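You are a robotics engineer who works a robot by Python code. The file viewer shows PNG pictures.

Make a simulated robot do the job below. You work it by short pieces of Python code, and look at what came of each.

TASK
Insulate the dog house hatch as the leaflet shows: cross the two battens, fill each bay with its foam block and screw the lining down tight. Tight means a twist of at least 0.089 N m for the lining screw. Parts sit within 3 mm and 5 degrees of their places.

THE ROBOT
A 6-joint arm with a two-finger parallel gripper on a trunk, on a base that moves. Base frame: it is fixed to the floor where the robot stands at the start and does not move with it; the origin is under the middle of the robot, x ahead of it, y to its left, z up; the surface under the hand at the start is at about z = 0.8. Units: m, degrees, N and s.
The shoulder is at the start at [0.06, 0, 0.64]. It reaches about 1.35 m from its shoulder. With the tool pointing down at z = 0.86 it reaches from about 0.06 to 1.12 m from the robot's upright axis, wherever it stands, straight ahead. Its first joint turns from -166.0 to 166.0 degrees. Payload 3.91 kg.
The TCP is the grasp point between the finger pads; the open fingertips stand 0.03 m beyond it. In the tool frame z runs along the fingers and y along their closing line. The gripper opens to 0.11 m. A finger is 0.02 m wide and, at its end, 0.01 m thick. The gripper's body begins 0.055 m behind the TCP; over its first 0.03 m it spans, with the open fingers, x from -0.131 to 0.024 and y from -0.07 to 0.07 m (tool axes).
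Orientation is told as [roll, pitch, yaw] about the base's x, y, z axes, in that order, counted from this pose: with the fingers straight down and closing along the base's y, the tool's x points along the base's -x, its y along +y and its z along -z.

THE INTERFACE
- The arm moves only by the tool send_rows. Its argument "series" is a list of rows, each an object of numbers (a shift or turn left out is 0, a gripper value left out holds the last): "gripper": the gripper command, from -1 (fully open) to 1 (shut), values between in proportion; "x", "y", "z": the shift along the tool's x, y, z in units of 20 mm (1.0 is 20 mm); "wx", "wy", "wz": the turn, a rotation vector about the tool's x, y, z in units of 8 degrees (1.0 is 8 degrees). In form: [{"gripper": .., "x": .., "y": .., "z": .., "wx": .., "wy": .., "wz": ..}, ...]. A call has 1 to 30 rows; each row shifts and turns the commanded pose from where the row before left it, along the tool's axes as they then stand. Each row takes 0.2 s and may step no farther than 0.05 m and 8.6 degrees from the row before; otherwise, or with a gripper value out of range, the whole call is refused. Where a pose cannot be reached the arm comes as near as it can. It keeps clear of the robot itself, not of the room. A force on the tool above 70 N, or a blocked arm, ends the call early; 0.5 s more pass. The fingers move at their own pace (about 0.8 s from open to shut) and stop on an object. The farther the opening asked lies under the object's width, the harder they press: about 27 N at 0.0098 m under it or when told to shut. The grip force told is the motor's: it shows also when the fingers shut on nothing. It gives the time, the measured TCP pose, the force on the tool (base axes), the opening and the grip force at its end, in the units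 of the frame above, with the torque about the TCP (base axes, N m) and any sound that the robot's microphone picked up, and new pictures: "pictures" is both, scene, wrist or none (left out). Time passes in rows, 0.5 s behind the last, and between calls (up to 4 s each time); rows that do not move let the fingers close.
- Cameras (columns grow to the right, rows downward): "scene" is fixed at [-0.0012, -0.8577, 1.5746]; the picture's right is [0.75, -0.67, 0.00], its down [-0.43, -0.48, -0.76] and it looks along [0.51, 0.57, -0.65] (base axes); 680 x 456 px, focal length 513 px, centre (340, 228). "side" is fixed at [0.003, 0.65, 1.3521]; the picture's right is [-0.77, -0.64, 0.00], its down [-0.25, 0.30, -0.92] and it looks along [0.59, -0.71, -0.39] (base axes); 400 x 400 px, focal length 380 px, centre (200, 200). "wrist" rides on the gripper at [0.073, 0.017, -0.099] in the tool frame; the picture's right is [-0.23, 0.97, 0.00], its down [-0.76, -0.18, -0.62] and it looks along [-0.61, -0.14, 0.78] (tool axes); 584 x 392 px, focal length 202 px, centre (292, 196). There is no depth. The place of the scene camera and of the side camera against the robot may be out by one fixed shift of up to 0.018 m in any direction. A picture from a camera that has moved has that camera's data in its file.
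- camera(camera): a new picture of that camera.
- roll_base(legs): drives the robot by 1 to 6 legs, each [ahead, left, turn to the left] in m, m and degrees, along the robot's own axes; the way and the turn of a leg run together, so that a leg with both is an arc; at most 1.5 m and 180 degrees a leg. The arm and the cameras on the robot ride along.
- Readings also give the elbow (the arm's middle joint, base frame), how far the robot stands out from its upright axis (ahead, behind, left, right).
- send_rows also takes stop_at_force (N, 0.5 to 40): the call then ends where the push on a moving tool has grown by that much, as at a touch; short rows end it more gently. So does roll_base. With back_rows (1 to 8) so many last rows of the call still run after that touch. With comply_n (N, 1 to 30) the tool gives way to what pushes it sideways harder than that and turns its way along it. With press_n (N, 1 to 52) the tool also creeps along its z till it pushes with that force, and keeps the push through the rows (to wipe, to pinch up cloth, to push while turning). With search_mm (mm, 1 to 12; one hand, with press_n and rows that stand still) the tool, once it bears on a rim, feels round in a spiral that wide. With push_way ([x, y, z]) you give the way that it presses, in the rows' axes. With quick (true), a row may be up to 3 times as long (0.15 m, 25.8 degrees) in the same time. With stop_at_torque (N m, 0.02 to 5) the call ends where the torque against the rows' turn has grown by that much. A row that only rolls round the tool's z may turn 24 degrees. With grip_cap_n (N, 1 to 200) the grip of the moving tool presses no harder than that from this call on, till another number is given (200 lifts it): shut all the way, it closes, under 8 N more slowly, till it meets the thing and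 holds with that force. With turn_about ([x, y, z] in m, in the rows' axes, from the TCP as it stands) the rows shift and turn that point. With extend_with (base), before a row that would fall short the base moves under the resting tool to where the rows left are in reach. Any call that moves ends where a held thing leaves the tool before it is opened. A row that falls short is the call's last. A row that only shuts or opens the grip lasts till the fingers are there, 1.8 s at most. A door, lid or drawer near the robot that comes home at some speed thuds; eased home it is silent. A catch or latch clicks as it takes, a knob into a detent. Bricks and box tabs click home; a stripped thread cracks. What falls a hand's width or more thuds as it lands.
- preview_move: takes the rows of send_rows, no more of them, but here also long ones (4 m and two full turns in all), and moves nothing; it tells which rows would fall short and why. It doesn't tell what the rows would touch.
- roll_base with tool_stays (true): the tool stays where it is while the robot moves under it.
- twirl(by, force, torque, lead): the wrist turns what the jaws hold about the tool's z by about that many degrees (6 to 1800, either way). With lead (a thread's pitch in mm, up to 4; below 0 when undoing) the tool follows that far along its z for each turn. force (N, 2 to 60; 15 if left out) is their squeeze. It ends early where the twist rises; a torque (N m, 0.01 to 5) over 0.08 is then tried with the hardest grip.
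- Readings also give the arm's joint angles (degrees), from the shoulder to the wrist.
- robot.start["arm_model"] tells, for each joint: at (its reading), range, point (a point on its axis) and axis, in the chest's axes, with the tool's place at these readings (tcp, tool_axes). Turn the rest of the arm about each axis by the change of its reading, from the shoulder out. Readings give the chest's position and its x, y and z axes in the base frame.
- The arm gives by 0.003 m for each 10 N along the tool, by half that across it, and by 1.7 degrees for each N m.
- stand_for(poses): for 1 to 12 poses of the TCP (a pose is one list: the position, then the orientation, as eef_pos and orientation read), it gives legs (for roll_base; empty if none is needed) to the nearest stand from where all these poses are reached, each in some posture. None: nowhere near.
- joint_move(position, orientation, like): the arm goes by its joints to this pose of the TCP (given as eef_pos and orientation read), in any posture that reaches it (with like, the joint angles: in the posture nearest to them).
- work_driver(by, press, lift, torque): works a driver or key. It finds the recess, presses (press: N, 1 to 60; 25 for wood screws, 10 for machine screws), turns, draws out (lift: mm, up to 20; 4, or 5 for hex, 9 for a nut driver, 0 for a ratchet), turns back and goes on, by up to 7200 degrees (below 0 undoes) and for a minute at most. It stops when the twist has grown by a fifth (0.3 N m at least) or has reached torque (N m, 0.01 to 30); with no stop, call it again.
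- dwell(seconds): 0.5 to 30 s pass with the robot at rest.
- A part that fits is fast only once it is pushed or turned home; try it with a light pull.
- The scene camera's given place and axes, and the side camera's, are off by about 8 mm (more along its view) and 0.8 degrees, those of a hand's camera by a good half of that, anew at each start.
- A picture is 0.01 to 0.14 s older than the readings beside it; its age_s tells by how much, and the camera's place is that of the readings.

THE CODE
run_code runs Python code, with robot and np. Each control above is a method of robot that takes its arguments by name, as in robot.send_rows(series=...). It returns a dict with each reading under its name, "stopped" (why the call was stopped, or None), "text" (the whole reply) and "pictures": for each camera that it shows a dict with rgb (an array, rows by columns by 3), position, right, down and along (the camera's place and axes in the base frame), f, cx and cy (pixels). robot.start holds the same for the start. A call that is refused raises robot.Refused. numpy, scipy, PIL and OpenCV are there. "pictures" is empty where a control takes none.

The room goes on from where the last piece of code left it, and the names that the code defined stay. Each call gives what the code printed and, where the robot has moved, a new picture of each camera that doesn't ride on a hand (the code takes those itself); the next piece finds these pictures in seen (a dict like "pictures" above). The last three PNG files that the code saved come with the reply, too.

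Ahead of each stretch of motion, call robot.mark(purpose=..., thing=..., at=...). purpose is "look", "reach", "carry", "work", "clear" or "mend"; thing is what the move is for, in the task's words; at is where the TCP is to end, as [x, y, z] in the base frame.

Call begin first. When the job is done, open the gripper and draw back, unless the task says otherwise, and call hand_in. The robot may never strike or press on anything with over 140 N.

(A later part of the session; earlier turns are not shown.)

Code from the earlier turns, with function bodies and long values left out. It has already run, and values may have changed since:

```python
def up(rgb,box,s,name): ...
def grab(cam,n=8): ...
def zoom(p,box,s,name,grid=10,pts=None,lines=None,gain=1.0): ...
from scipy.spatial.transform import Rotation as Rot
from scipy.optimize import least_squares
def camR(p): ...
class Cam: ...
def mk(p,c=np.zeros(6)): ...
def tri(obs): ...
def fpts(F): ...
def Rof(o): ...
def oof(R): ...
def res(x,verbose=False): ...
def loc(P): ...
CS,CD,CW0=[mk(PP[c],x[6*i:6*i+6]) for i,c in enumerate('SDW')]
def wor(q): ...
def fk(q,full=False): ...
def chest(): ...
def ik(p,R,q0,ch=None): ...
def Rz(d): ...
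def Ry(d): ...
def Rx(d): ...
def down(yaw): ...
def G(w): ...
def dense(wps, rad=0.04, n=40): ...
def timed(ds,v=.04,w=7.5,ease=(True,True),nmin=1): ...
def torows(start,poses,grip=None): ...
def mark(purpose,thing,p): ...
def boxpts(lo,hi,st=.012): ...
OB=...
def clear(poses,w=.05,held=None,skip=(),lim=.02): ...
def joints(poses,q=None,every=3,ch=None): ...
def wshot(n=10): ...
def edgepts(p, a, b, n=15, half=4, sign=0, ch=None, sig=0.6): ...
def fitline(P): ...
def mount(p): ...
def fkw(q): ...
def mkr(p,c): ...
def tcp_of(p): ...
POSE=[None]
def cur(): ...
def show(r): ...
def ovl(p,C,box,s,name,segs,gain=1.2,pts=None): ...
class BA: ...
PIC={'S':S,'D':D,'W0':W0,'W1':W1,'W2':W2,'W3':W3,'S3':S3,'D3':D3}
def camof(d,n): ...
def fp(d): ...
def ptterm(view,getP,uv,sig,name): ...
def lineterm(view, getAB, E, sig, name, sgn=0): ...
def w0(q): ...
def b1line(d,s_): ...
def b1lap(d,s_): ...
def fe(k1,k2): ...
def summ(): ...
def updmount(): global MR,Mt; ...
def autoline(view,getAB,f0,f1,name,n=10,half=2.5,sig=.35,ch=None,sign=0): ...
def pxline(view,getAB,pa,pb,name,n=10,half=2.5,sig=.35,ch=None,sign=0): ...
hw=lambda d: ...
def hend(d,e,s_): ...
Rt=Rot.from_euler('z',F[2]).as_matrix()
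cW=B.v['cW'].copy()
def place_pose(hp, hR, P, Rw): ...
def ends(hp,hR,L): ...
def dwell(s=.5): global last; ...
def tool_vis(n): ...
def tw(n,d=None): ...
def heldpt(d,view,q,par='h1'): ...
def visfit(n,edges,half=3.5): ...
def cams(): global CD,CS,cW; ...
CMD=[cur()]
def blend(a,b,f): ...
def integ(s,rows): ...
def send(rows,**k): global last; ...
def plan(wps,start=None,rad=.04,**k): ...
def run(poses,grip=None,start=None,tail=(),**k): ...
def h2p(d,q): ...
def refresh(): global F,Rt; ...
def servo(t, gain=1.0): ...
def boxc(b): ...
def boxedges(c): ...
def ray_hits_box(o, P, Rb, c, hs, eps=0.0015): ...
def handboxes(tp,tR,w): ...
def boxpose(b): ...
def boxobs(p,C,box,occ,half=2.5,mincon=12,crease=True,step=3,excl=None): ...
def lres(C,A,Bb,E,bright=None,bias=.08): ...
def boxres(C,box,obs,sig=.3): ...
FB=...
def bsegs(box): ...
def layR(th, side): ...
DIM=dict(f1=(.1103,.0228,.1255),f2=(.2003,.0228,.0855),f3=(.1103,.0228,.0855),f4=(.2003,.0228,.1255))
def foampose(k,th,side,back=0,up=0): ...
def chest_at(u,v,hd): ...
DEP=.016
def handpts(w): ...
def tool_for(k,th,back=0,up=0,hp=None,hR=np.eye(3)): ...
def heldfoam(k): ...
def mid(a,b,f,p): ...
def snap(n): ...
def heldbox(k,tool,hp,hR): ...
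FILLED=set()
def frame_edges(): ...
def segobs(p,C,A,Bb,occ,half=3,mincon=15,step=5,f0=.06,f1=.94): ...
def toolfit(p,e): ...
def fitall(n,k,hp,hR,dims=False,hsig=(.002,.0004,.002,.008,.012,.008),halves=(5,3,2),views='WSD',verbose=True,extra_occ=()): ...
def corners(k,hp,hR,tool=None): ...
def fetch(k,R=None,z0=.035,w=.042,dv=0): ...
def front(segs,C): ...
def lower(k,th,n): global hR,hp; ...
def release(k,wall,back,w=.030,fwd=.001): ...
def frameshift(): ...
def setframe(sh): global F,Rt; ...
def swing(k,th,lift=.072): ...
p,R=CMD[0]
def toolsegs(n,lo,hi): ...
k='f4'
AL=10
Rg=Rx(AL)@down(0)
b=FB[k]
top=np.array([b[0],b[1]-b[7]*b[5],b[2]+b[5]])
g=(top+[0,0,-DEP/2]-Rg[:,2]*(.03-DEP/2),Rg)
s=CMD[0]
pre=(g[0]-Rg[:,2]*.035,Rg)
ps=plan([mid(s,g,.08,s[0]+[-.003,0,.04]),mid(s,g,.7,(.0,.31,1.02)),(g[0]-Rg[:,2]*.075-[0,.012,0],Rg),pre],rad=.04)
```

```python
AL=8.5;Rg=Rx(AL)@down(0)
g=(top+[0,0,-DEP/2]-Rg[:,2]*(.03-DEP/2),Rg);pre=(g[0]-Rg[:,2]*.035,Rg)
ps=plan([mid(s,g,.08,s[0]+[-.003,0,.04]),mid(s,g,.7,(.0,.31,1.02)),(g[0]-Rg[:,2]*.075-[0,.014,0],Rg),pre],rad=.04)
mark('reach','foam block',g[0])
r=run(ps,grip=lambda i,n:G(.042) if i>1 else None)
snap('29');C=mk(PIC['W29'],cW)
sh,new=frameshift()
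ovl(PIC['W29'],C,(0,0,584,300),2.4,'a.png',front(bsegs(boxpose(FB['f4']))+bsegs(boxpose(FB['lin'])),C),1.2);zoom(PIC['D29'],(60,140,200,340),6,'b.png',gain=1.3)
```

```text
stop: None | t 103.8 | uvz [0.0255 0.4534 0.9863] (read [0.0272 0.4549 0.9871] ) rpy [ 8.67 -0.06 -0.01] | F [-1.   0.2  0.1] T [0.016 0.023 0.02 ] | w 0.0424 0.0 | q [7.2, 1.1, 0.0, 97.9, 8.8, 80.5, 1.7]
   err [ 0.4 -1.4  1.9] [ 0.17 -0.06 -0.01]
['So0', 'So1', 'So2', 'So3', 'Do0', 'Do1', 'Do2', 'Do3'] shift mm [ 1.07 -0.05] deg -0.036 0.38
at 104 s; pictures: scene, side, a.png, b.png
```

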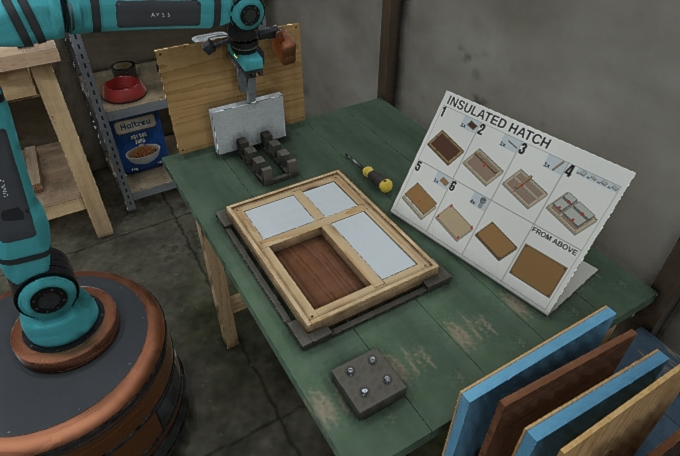

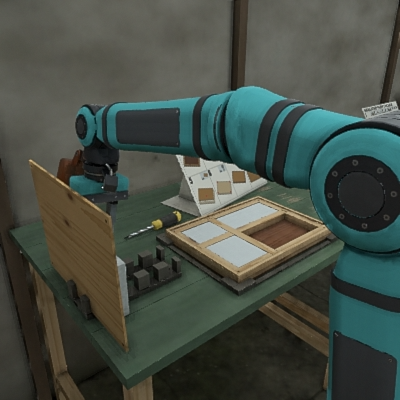

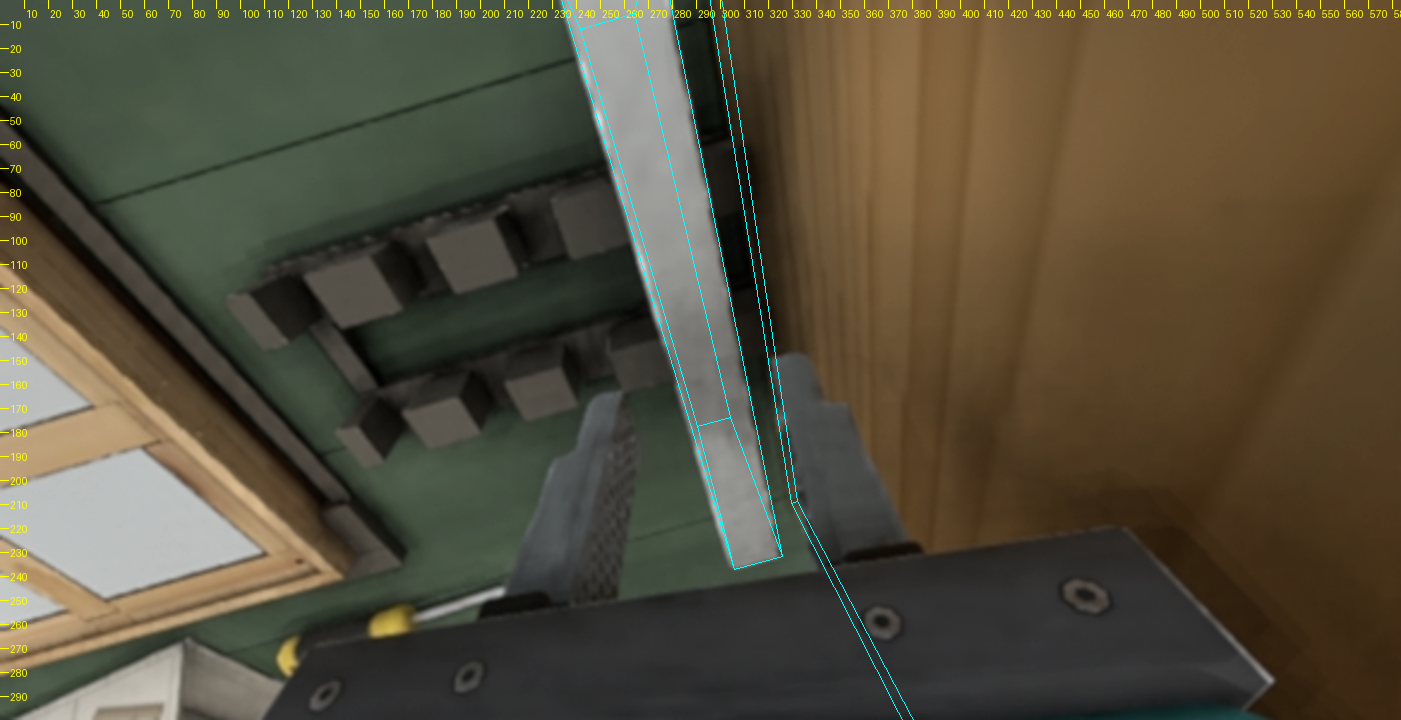

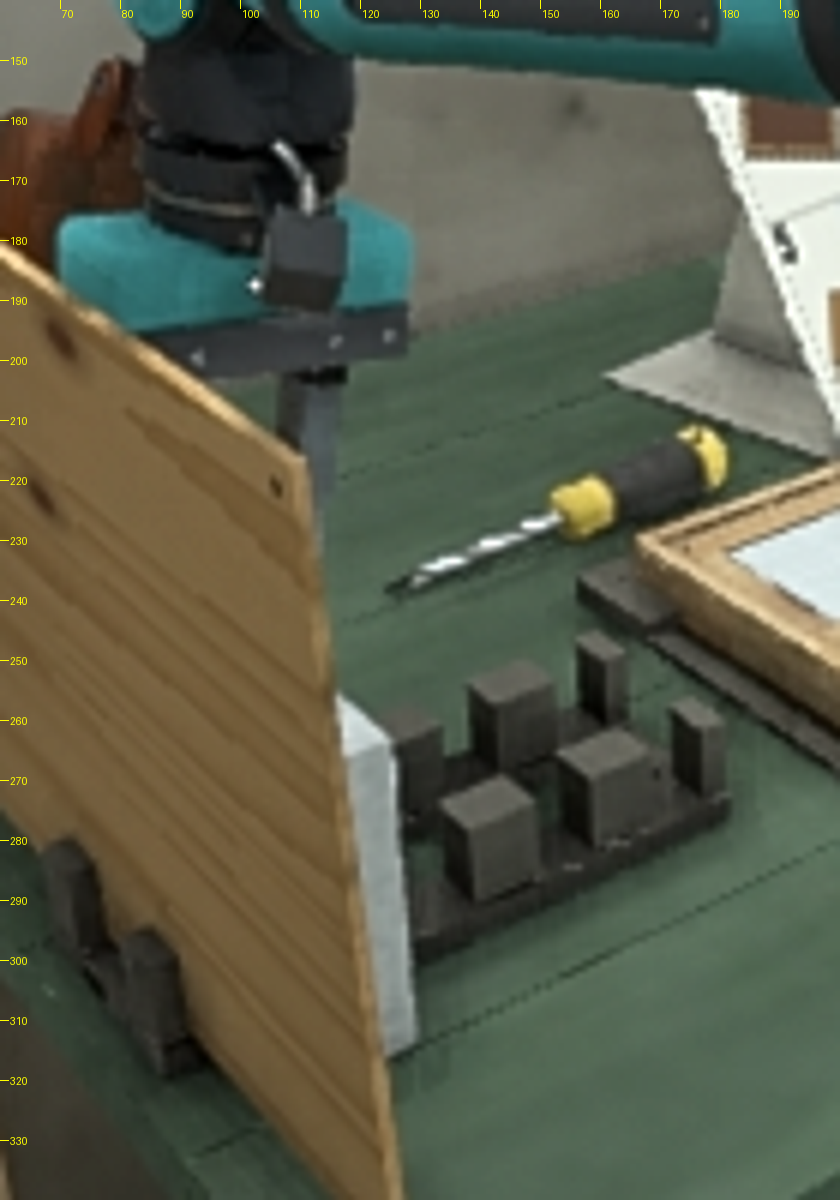

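```python
setframe(sh)
g=(g[0]+[0,-.0006,0],g[1])
r=run(plan([servo(g,.5)],v=.015),tail=[dict(gripper=1.0)],grip_cap_n=6,stop_at_force=8)
W=wshot();zoom(W,(120,0,480,270),3,'a.png',grid=20)
```

```text
stop: None | t 107.2 | uvz [0.026  0.4592 0.9498] (read [0.0269 0.4599 0.9514] ) rpy [8.58 0.11 0.2 ] | F [-0.3  0.3  0.6] T [ 0.005 -0.03   0.02 ] | w 0.0244 6.5 | q [6.6, 1.7, 0.0, 101.0, 8.8, 77.0, 1.7]
   err [ 0.9 -0.6  0.6] [0.13 0.09 0.19]
at 107 s; pictures: scene, side, a.png
```

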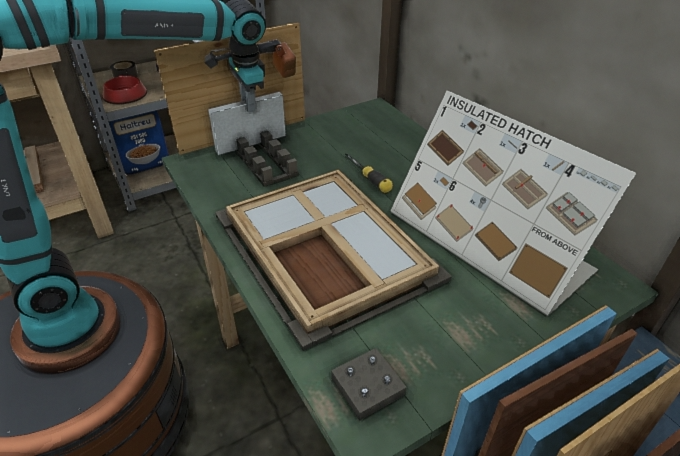

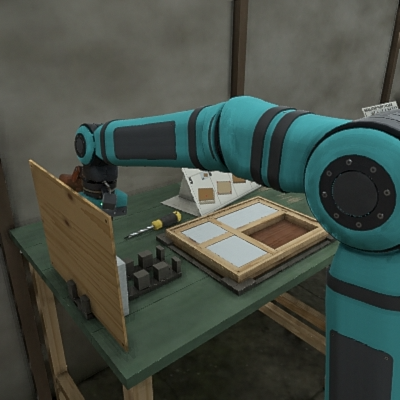

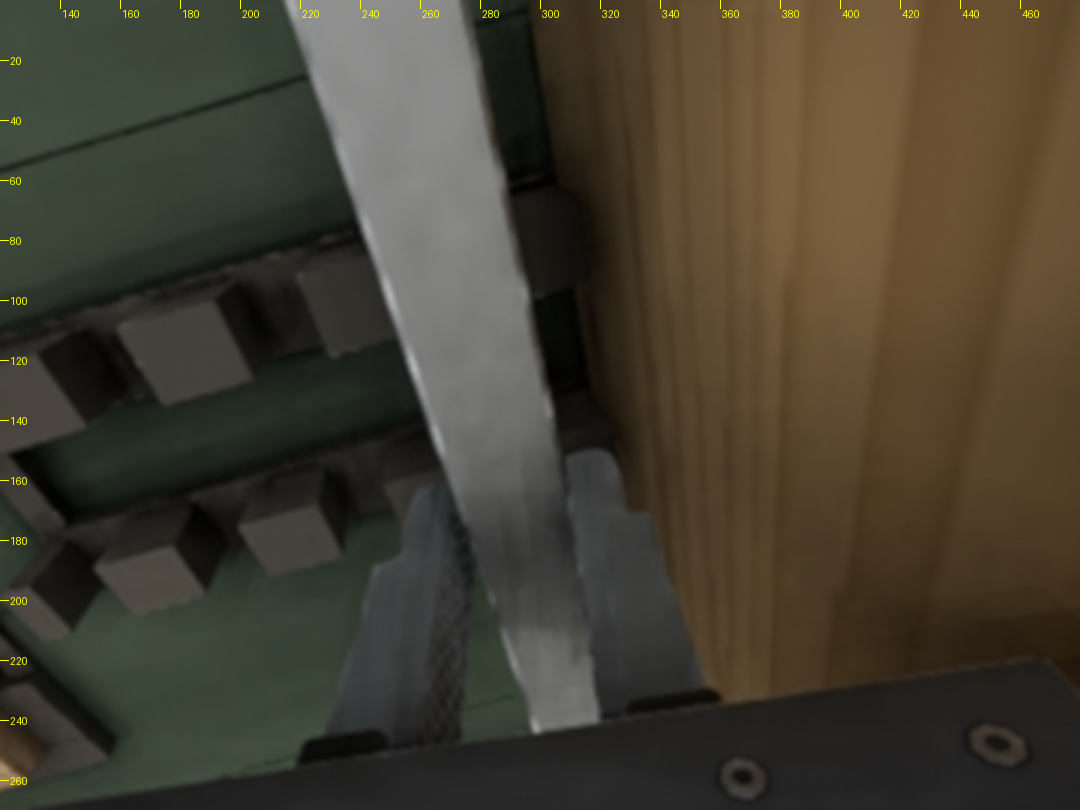

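```python
OB.pop('f4');TH=22
hp=np.array([.001,0,DIM[k][2]/2-DEP+.03]);hR=np.eye(3)
p,R=CMD[0]
mark('carry','foam block',tool_for(k,TH)[0])
r=run(plan([(p+[0,0,.032],R),(p+[0,-.008,.062],R)],v=.016,rad=.01,ease=(True,False)),stop_at_force=None) if False else run(plan([(p+[0,0,.032],R),(p+[0,-.008,.062],R)],v=.016,rad=.01))
W=wshot();zoom(W,(120,0,480,270),3,'a.png',grid=20)
p,R=CMD[0];hov=tool_for(k,TH,.004,.036,hp,hR);a=(p+[0,-.05,.015],R)
ps=plan([a,mid(a,hov,.35,(-.02,.27,1.02)),mid(a,hov,.92,hov[0]+[0,.01,.045]),hov],rad=.04)
clear(ps,.023,heldfoam(k));joints(ps,every=0)
```

```text
stop: None | t 108.9 | uvz [0.0258 0.4538 1.01  ] (read [0.0252 0.4521 1.0119] ) rpy [8.69 0.32 0.12] | F [-0.2  0.5  0.1] T [ 0.004 -0.02  -0.02 ] | w 0.0226 7.4 | q [7.3, 1.1, 0.0, 95.2, 8.6, 83.5, 2.0]
   err [ 0.5  2.1 -1.3] [0.21 0.27 0.06]
18 rows; near: {('held', 'wR'): (0.007, 17), ('held', 'bl'): (0.0174, 17), ('held', 'bs'): (0.0122, 17)}
max step 6.0
at 109 s; pictures: scene, side, a.png
```

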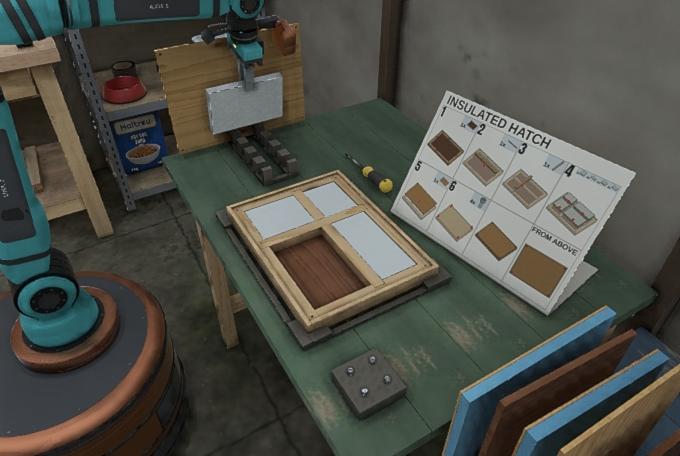

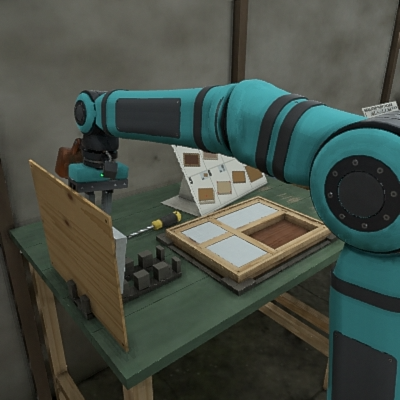

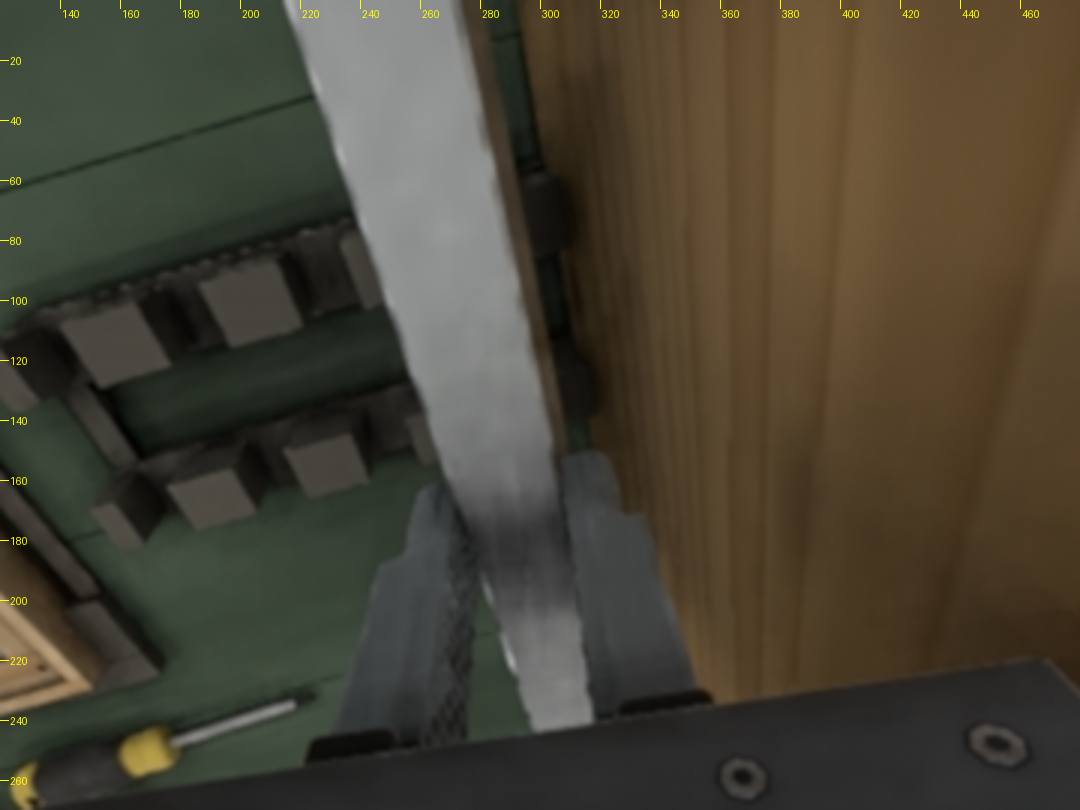

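```python
r=run(ps,grip=1.0,grip_cap_n=15)
snap('30')
hp,hR,dm=fitall('30',k,hp,hR,hsig=(.0015,.0004,.002,.008,.015,.008),halves=(5,3,2));print(cur()[0],oof(cur()[1]));corners(k,hp,hR)
sg=bsegs(heldbox(k,cur(),hp,hR));C=mk(PIC['W30'],cW+PIC['W30']['e'])
ovl(PIC['W30'],C,(0,0,584,300),2.4,'a.png',front(sg+[e[:2] for e in frame_edges()],C),1.0);ovl(PIC['S30'],CS,(240,185,410,330),8,'b.png',sg,1.0);ovl(PIC['D30'],CD,(220,185,330,265),11,'c.png',sg,1.0)
```

```text
stop: None | t 113.8 | uvz [-0.1294 -0.0682  0.9045] (read [-0.1303 -0.0675  0.9059] ) rpy [ 68.23  -0.18 -90.05] | F [ 0.3  0.5 -0.2] T [0.014 0.033 0.03 ] | w 0.0223 16.1 | q [70.5, -0.9, 0.0, 122.9, 85.1, 53.9, -24.7]
   err [-0.   1.1  1. ] [-0.18 -0.23 -0.05]
frame edges [('f42', 17, 0.0), ('f43', 34, -0.3), ('o1', 10, 1.1), ('o3', 43, -0.2), ('r1', 22, -0.4), ('r3', 42, 0.4)]
box rms [0.58, 0.55, 0.8] e [-0.0035  0.0006 -0.0011 -0.0008  0.0161  0.0081] h [ 0.0031 -0.0012  0.0045  0.0162 -0.0043  0.0036] dims [0.2003 0.0228 0.1253] [0. 0. 0.]
[-0.1312 -0.0677  0.9037] [ 69.2021  -0.479  -90.23  ]
far-top [array([ 0.0057, -0.165 ,  0.8618]), array([0.0076, 0.0353, 0.8605])]
far-bot [array([-0.0027, -0.165 ,  0.8406]), array([-0.0008,  0.0352,  0.8393])]
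near-bot [array([-0.1191, -0.1637,  0.887 ]), array([-0.1172,  0.0366,  0.8857])]
at 114 s; pictures: scene, side, a.png, b.png, c.png
```

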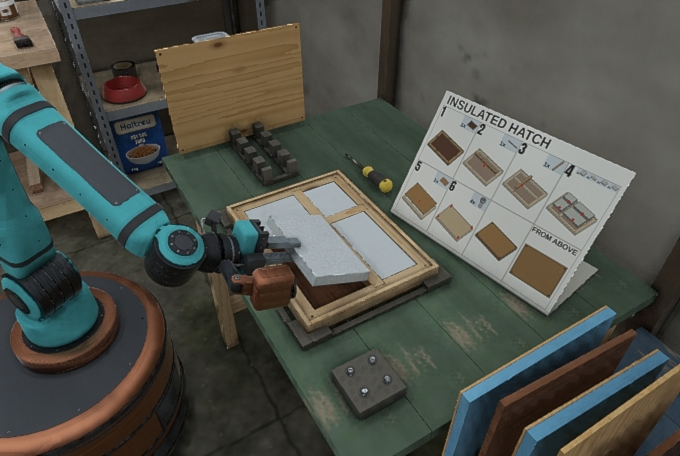

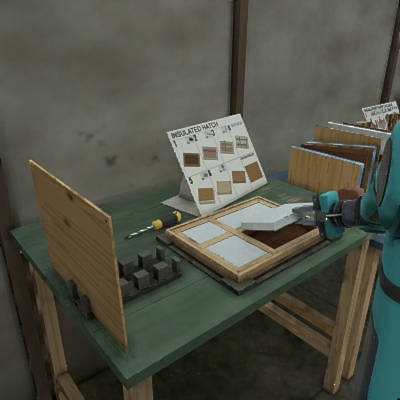

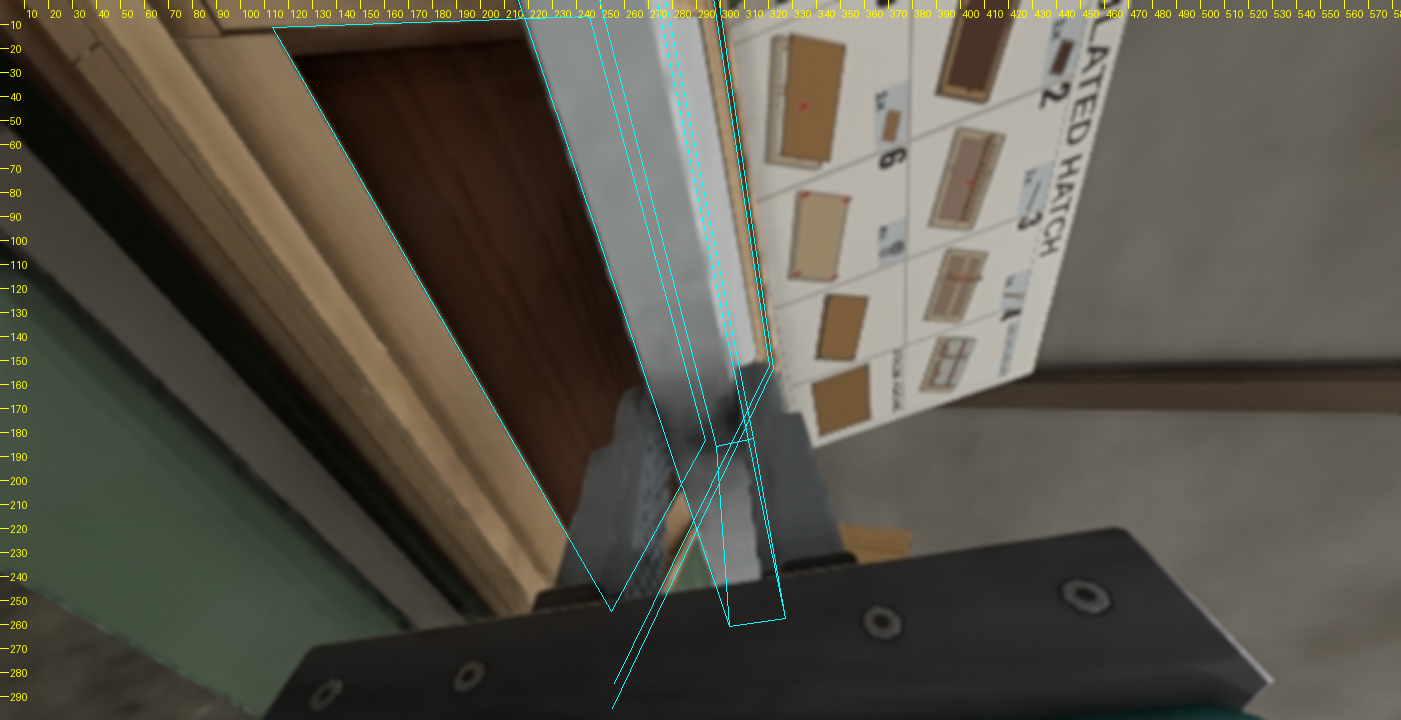

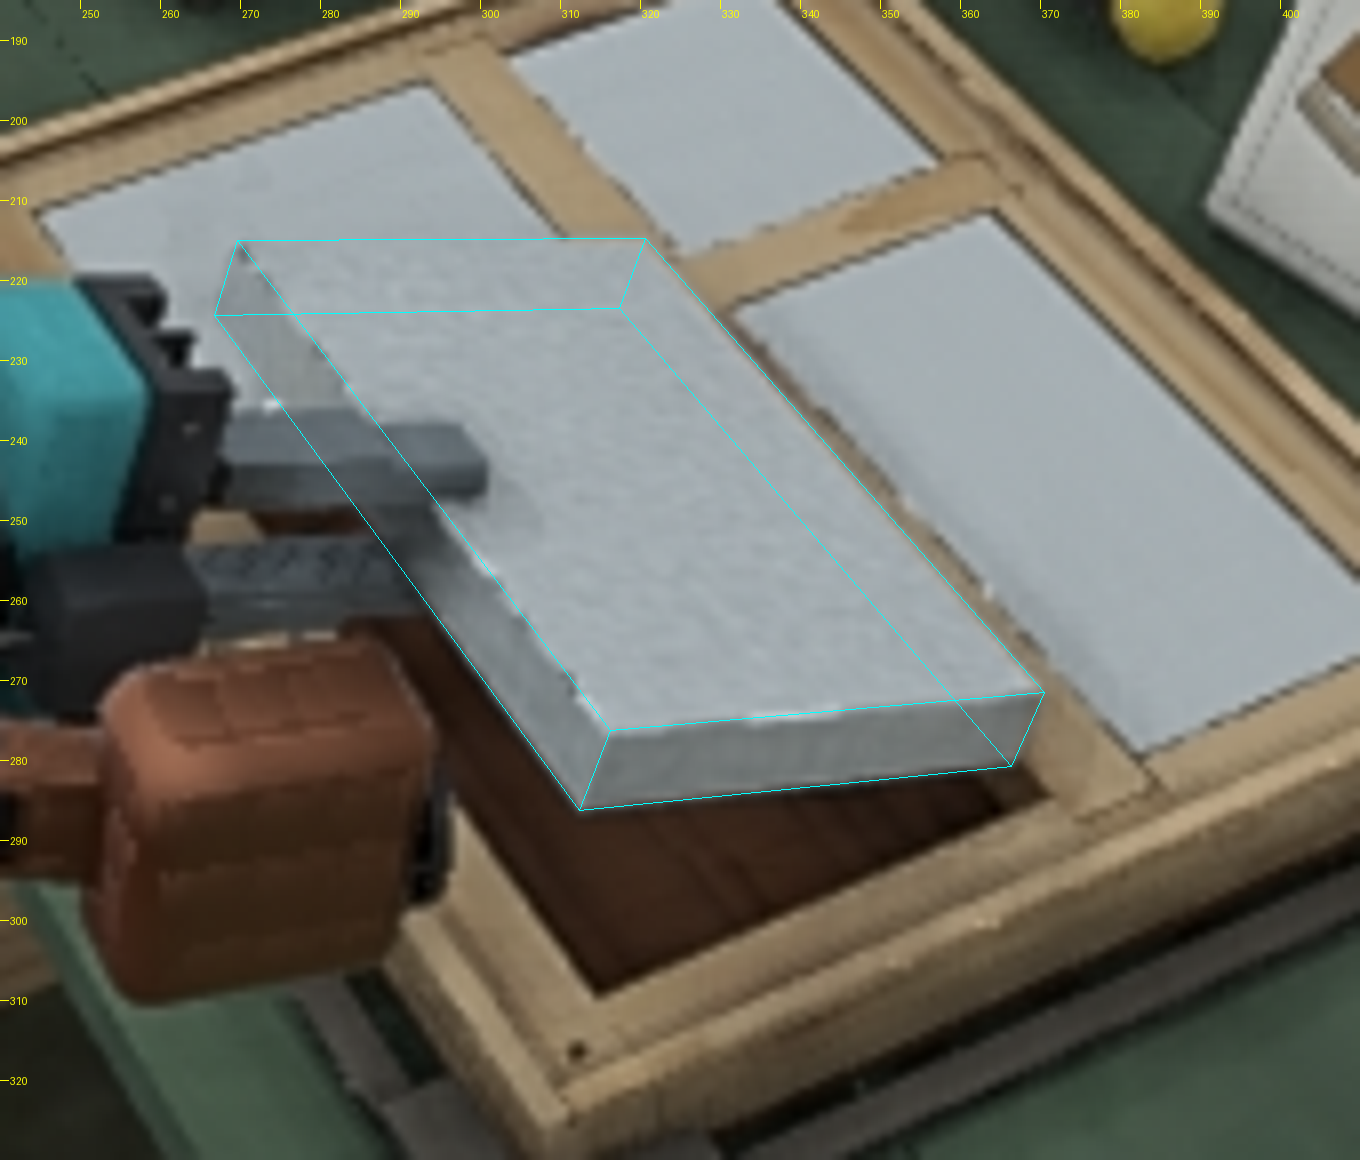

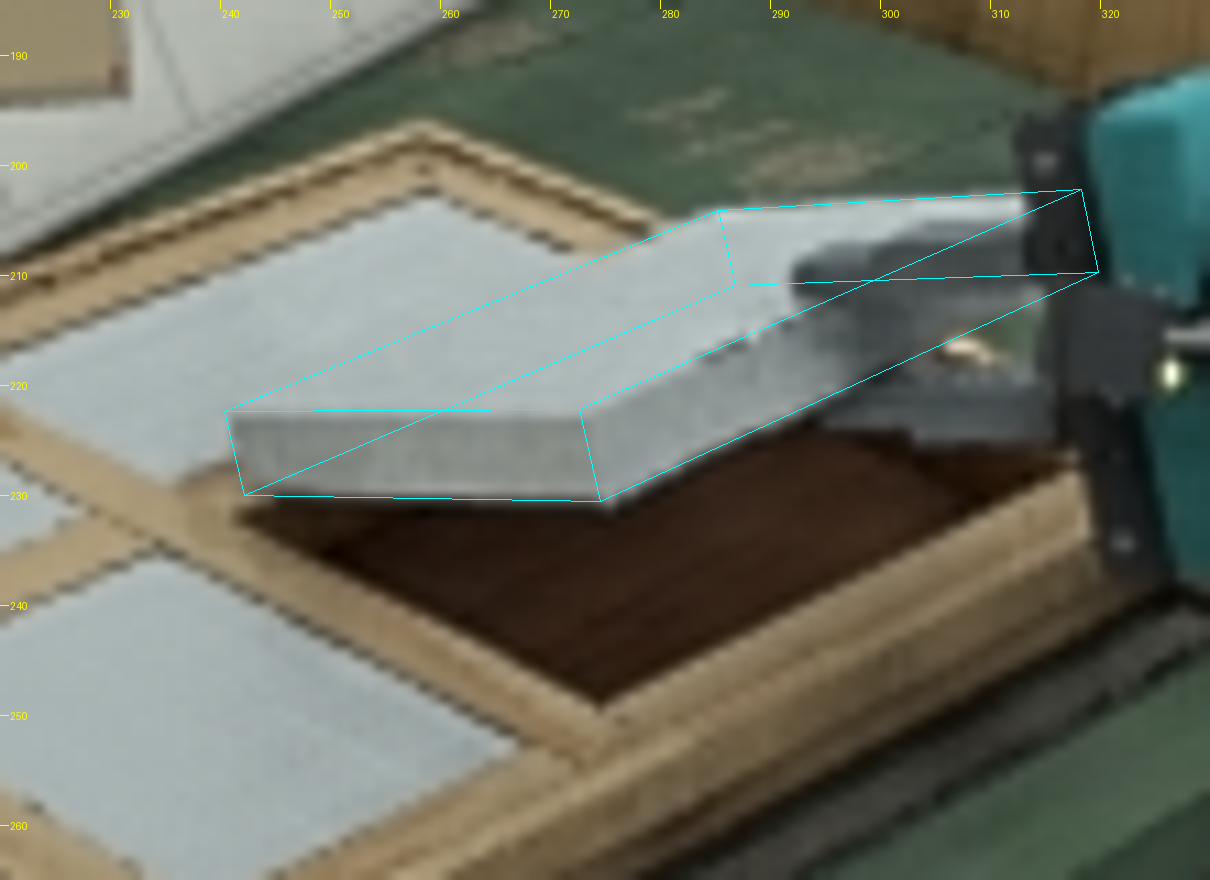

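```python
def rob(r): return np.sign(r)*np.sqrt(2*np.log1p(r*r/2))
def fitall(n,k,hp,hR,dims=False,hsig=(.002,.0004,.002,.008,.012,.008),halves=(5,3,2),views='WSD',verbose=True,extra_occ=(),skip=()):
    pW=PIC['W'+n];e=np.zeros(6);h=np.zeros(6);dm=np.array(DIM[k]);dm0=dm.copy();hsig=np.array(hsig)
    def box(e,h,dm):
        t=toolfit(pW,e);return Rt@t[1]@hR@Rot.from_rotvec(h[3:]).as_matrix(),wor(t[0]+t[1]@(hp+h[:3])),dm/2
    for half in halves:
        t=toolfit(pW,e);hb=handboxes(wor(t[0]),Rt@t[1],pW['w'])+list(extra_occ);bx=box(e,h,dm);C=mk(pW,cW+e)
        FO_=[(o,tag) for o,tag in [(segobs(pW,C,A,Bb,hb+[bx],half),tag) for A,Bb,tag in frame_edges() if tag not in skip] if o is not None]
        OBS={v:boxobs(PIC[v+n],{'W':C,'S':CS,'D':CD}[v],bx,hb,half if v=='W' else max(1.5,half*.5),mincon=12) for v in views}
        def rs(x,parts=False):
            e,h,dm=x[:6],x[6:12],x[12:];C=mk(pW,cW+e);bx=box(e,h,dm)
            a=[lres(C,o[0],o[1],o[2],o[3])/(np.hypot(.3,.0003*202/np.linalg.norm((o[0]+o[1])/2-C.t))*np.sqrt(max(1,len(o[2])/3))) for o,_ in FO_]
            b=[boxres({'W':C,'S':CS,'D':CD}[v],bx,OBS[v],.3) for v in views]
            if parts: return a,b
            return np.concatenate([rob(q) for q in a+b]+[e/np.array([.001]*3+[.002]*3),h/hsig,(dm-dm0)/(.001 if dims else 1e-5)])
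        s=least_squares(rs,np.r_[e,h,dm],x_scale=.001);e,h,dm=s.x[:6],s.x[6:12],s.x[12:]
    sd=np.sqrt(np.diag(np.linalg.inv(s.jac.T@s.jac)))
    if verbose:
        C=mk(pW,cW+e);print('frame edges',[(tag,len(o[2]),round(float(lres(C,o[0],o[1],o[2],o[3]).mean()),1)) for o,tag in FO_])
        print('box rms',[round(float(np.sqrt((q**2).mean())),2) for q in rs(s.x,True)[1]],'e',e,'h',h,'dims',dm,sd[12:])
    POSE[0]=toolfit(pW,e);PIC['W'+n]['e']=e
    return hp+h[:3],hR@Rot.from_rotvec(h[3:]).as_matrix(),dm
for views in('SD','WSD'):
    hp=np.array([.002,0,DIM[k][2]/2-DEP+.033]);hR=np.eye(3)
    hp,hR,dm=fitall('30',k,hp,hR,hsig=(.002,.0004,.003,.008,.015,.008),halves=(4,3,2),views=views,skip=('o1','r1','f41'));print(cur()[0],oof(cur()[1]));corners(k,hp,hR)
```

```text
frame edges [('f42', 17, 0.0), ('f43', 34, -0.0), ('o3', 43, -0.3), ('r3', 42, 0.3)]
box rms [0.47, 0.64] e [-0.0008  0.0003 -0.0002 -0.0006 -0.0006 -0.0001] h [ 0.0019 -0.0001  0.0003 -0.001  -0.008  -0.0022] dims [0.2003 0.0228 0.1253] [0. 0. 0.]
[-0.1301 -0.0682  0.9038] [ 68.1939  -0.175  -90.0759]
far-top [array([ 0.0057, -0.1652,  0.8622]), array([0.0073, 0.0351, 0.8606])]
far-bot [array([-0.0028, -0.1653,  0.841 ]), array([-0.0012,  0.035 ,  0.8394])]
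near-bot [array([-0.1192, -0.164 ,  0.8874]), array([-0.1176,  0.0363,  0.8858])]
frame edges [('f42', 17, 0.0), ('f43', 34, 0.1), ('o3', 42, -0.3), ('r3', 42, 0.4)]
box rms [0.95, 0.52, 0.84] e [-0.0012  0.0001  0.     -0.0003  0.0005 -0.0008] h [ 0.0021 -0.      0.0004  0.0018 -0.0091  0.003 ] dims [0.2003 0.0228 0.1253] [0. 0. 0.]
[-0.1299 -0.068   0.9035] [ 68.2203  -0.2358 -90.0453]
far-top [array([ 0.0057, -0.1649,  0.8615]), array([0.0078, 0.0353, 0.8605])]
far-bot [array([-0.0028, -0.165 ,  0.8403]), array([-0.0007,  0.0353,  0.8393])]
near-bot [array([-0.119 , -0.1635,  0.887 ]), array([-0.117 ,  0.0368,  0.886 ])]
at 114 s; pictures: none, as the robot has not moved
```

```python
def lower(k,th,n,skip=()):
    a=servo(tool_for(k,th,.004,.028,hp,hR),.6)
    b=(a[0]+[.001,0,-.020],a[1]);c=(a[0]+[.0035,0,-.0268],a[1])
    r=run(plan([a,b,c],v=.007,rad=.002),stop_at_force=3)
    snap(n);hp_,hR_,dm=fitall(n,k,hp,hR,hsig=(.0005,.0003,.0005,.01,.01,.005),halves=(3,2),skip=skip);corners(k,hp_,hR_)
lower(k,TH,'31',skip=('o1','r1','f41'))
zoom(PIC['W31'],(0,0,584,300),2.4,'a.png',grid=20);zoom(PIC['S31'],(240,195,410,330),8,'b.png');zoom(PIC['D31'],(220,195,330,275),11,'c.png')
```

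```text
stop: None | t 115.9 | uvz [-0.1281 -0.0725  0.87  ] (read [-0.1268 -0.0718  0.8705] ) rpy [ 68.06  -0.17 -89.52] | F [-0.5 -0.4 -0.7] T [0.02  0.004 0.03 ] | w 0.0223 15.8 | q [70.8, 1.4, 0.0, 124.4, 87.4, 54.3, -29.4]
   err [ 0.7  1.2 -0.1] [-0.32 -0.05 -0.09]
frame edges [('f43', 31, 0.2), ('o3', 33, -0.1), ('r3', 32, 0.5)]
box rms [0.44, 0.59, 0.66] e [-0.0003  0.0009 -0.0003 -0.0016 -0.0021 -0.0014] h [-0.0001  0.0001 -0.0005 -0.0014 -0.     -0.0005] dims [0.2003 0.0228 0.1253] [0. 0. 0.]
far-top [array([ 0.0067, -0.1689,  0.8273]), array([0.0071, 0.0314, 0.8264])]
far-bot [array([-0.0019, -0.169 ,  0.8062]), array([-0.0015,  0.0313,  0.8053])]
near-bot [array([-0.1179, -0.1685,  0.8533]), array([-0.1175,  0.0317,  0.8525])]
at 116 s; pictures: scene, side, a.png, b.png, c.png
```

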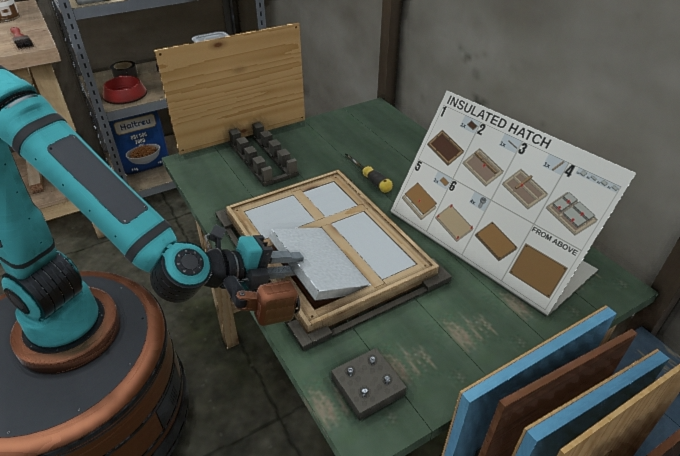

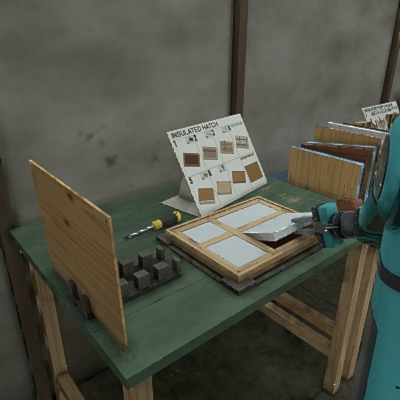

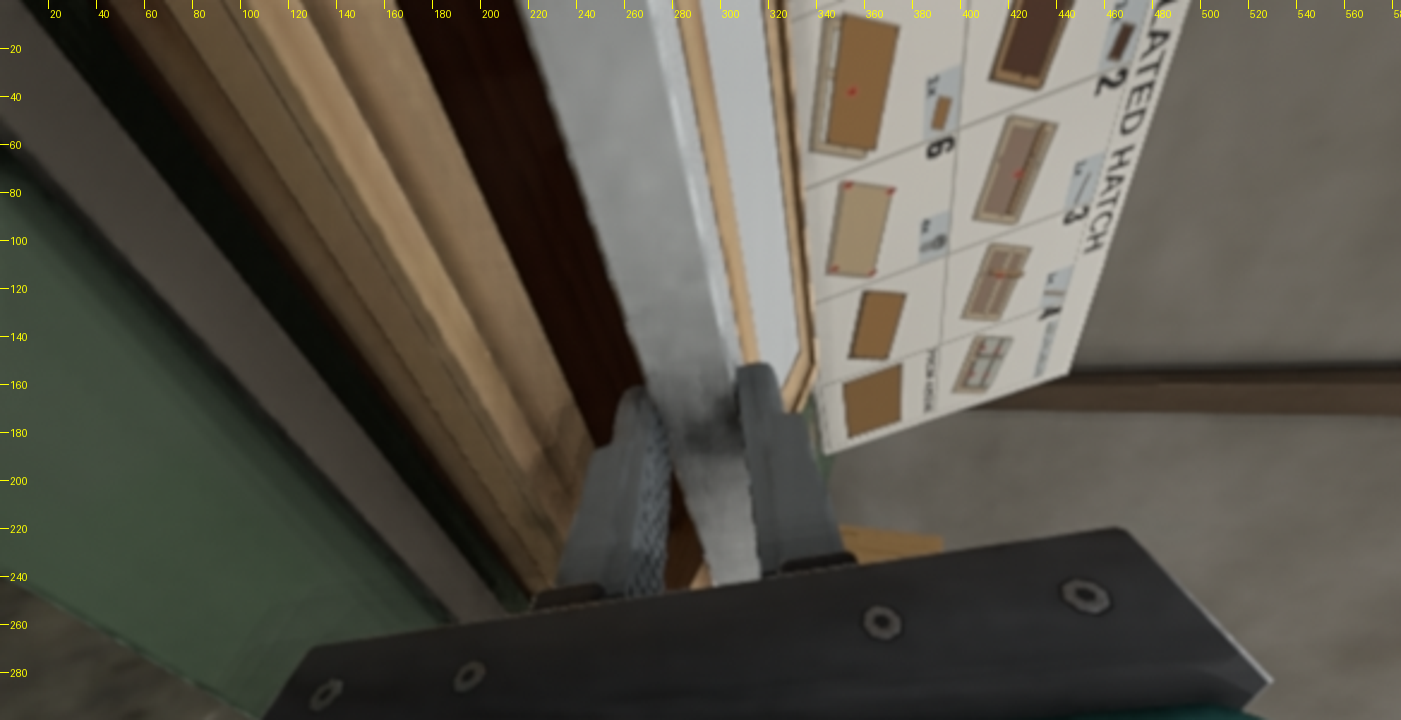

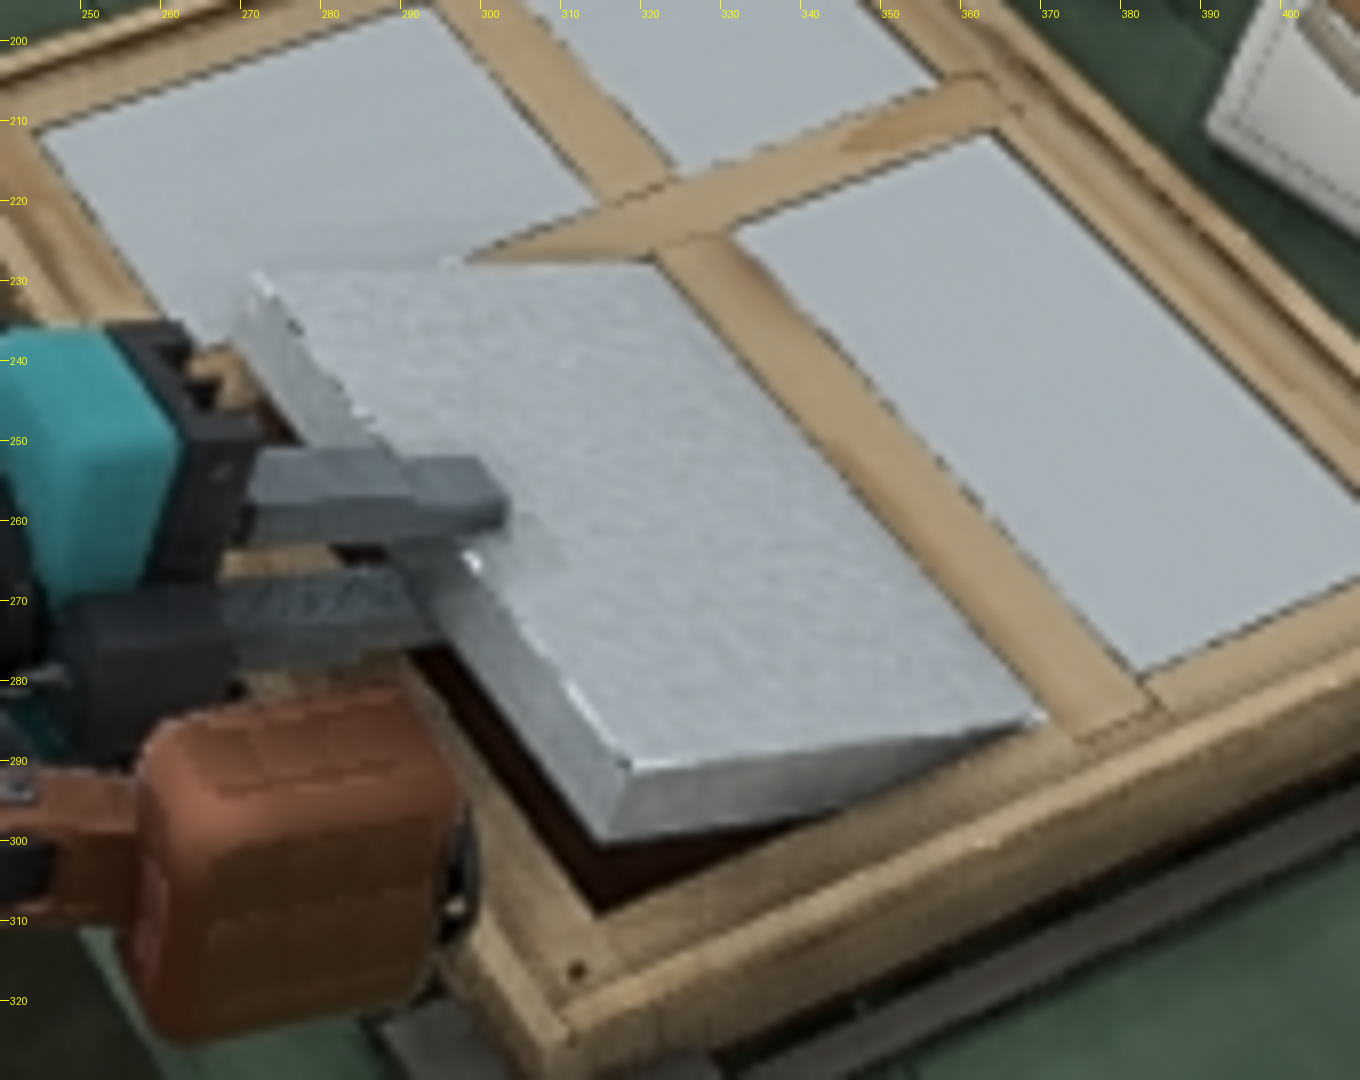

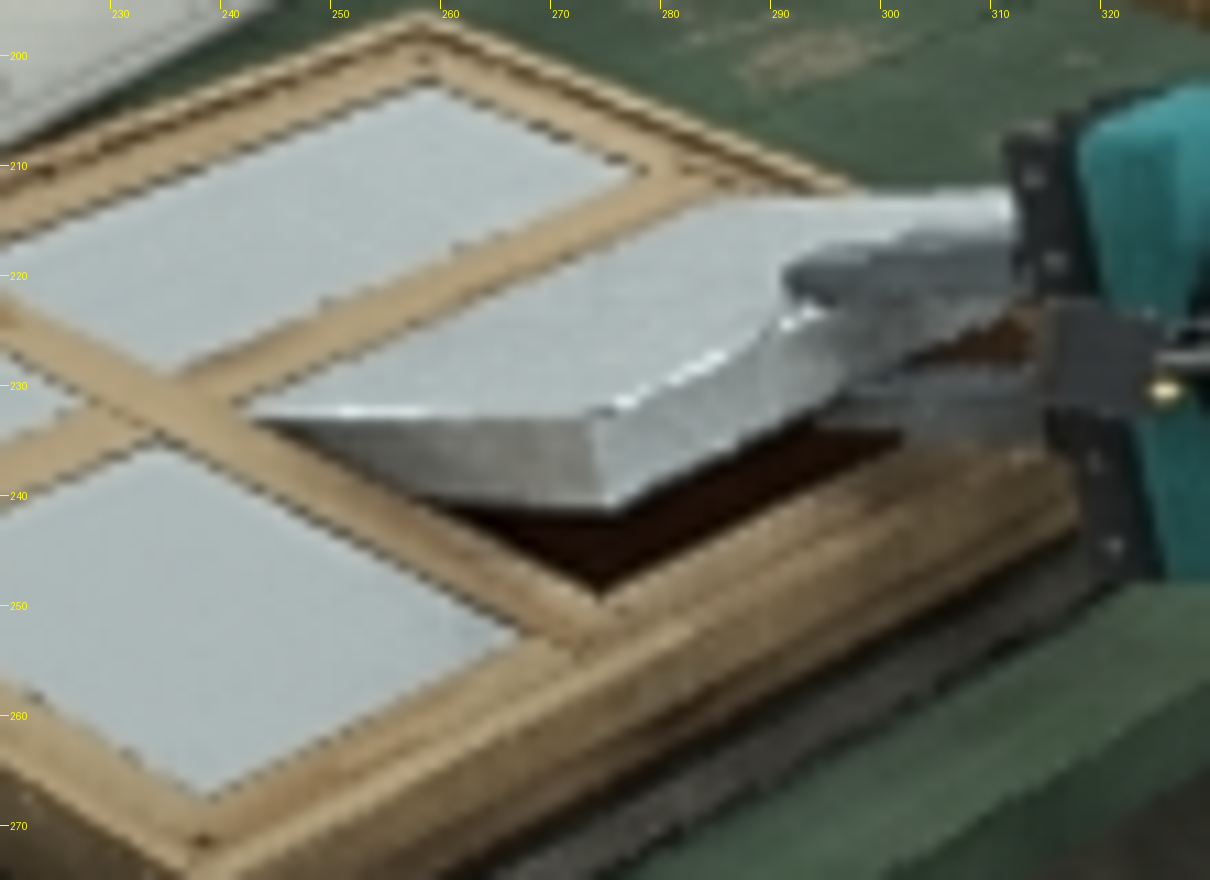

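```python
r=release(k,-.120,.013,w=.031,fwd=.001)
snap('32')
zoom(PIC['W32'],(0,0,584,300),2.4,'a.png',grid=20);zoom(PIC['S32'],(240,195,410,330),8,'b.png')
```

```text
tipU [-0.1072 -0.073   0.8441] dz -0.00206577525811269 back [-0.0258  0.     -0.0021] nudge [-0.0093  0.     -0.0021]
stop: None | t 117.7 | uvz [-0.1545 -0.073   0.8676] (read [-0.1546 -0.0733  0.8688] ) rpy [ 68.32   0.31 -89.55] | F [0.1 0.3 0. ] T [-0.012  0.008 -0.01 ] | w 0.0314 0.0 | q [73.4, 0.5, 0.0, 125.8, 86.3, 56.6, -29.7]
   err [-0.2  0.3 -0.3] [ 0.26 -0.29 -0.09]
stop: None | t 119.1 | uvz [-0.1388 -0.072   0.8666] (read [-0.1387 -0.0728  0.8685] ) rpy [ 67.99  -0.05 -89.51] | F [-0.8  0.4 -0.3] T [-0.004 -0.031 -0.04 ] | w 0.0314 0.4 | q [71.8, 1.1, 0.0, 124.9, 86.7, 55.0, -29.5]
   err [-1.   1.3 -1.4] [-0.1   0.03 -0.05]
at 119 s; pictures: scene, side, a.png, b.png
```

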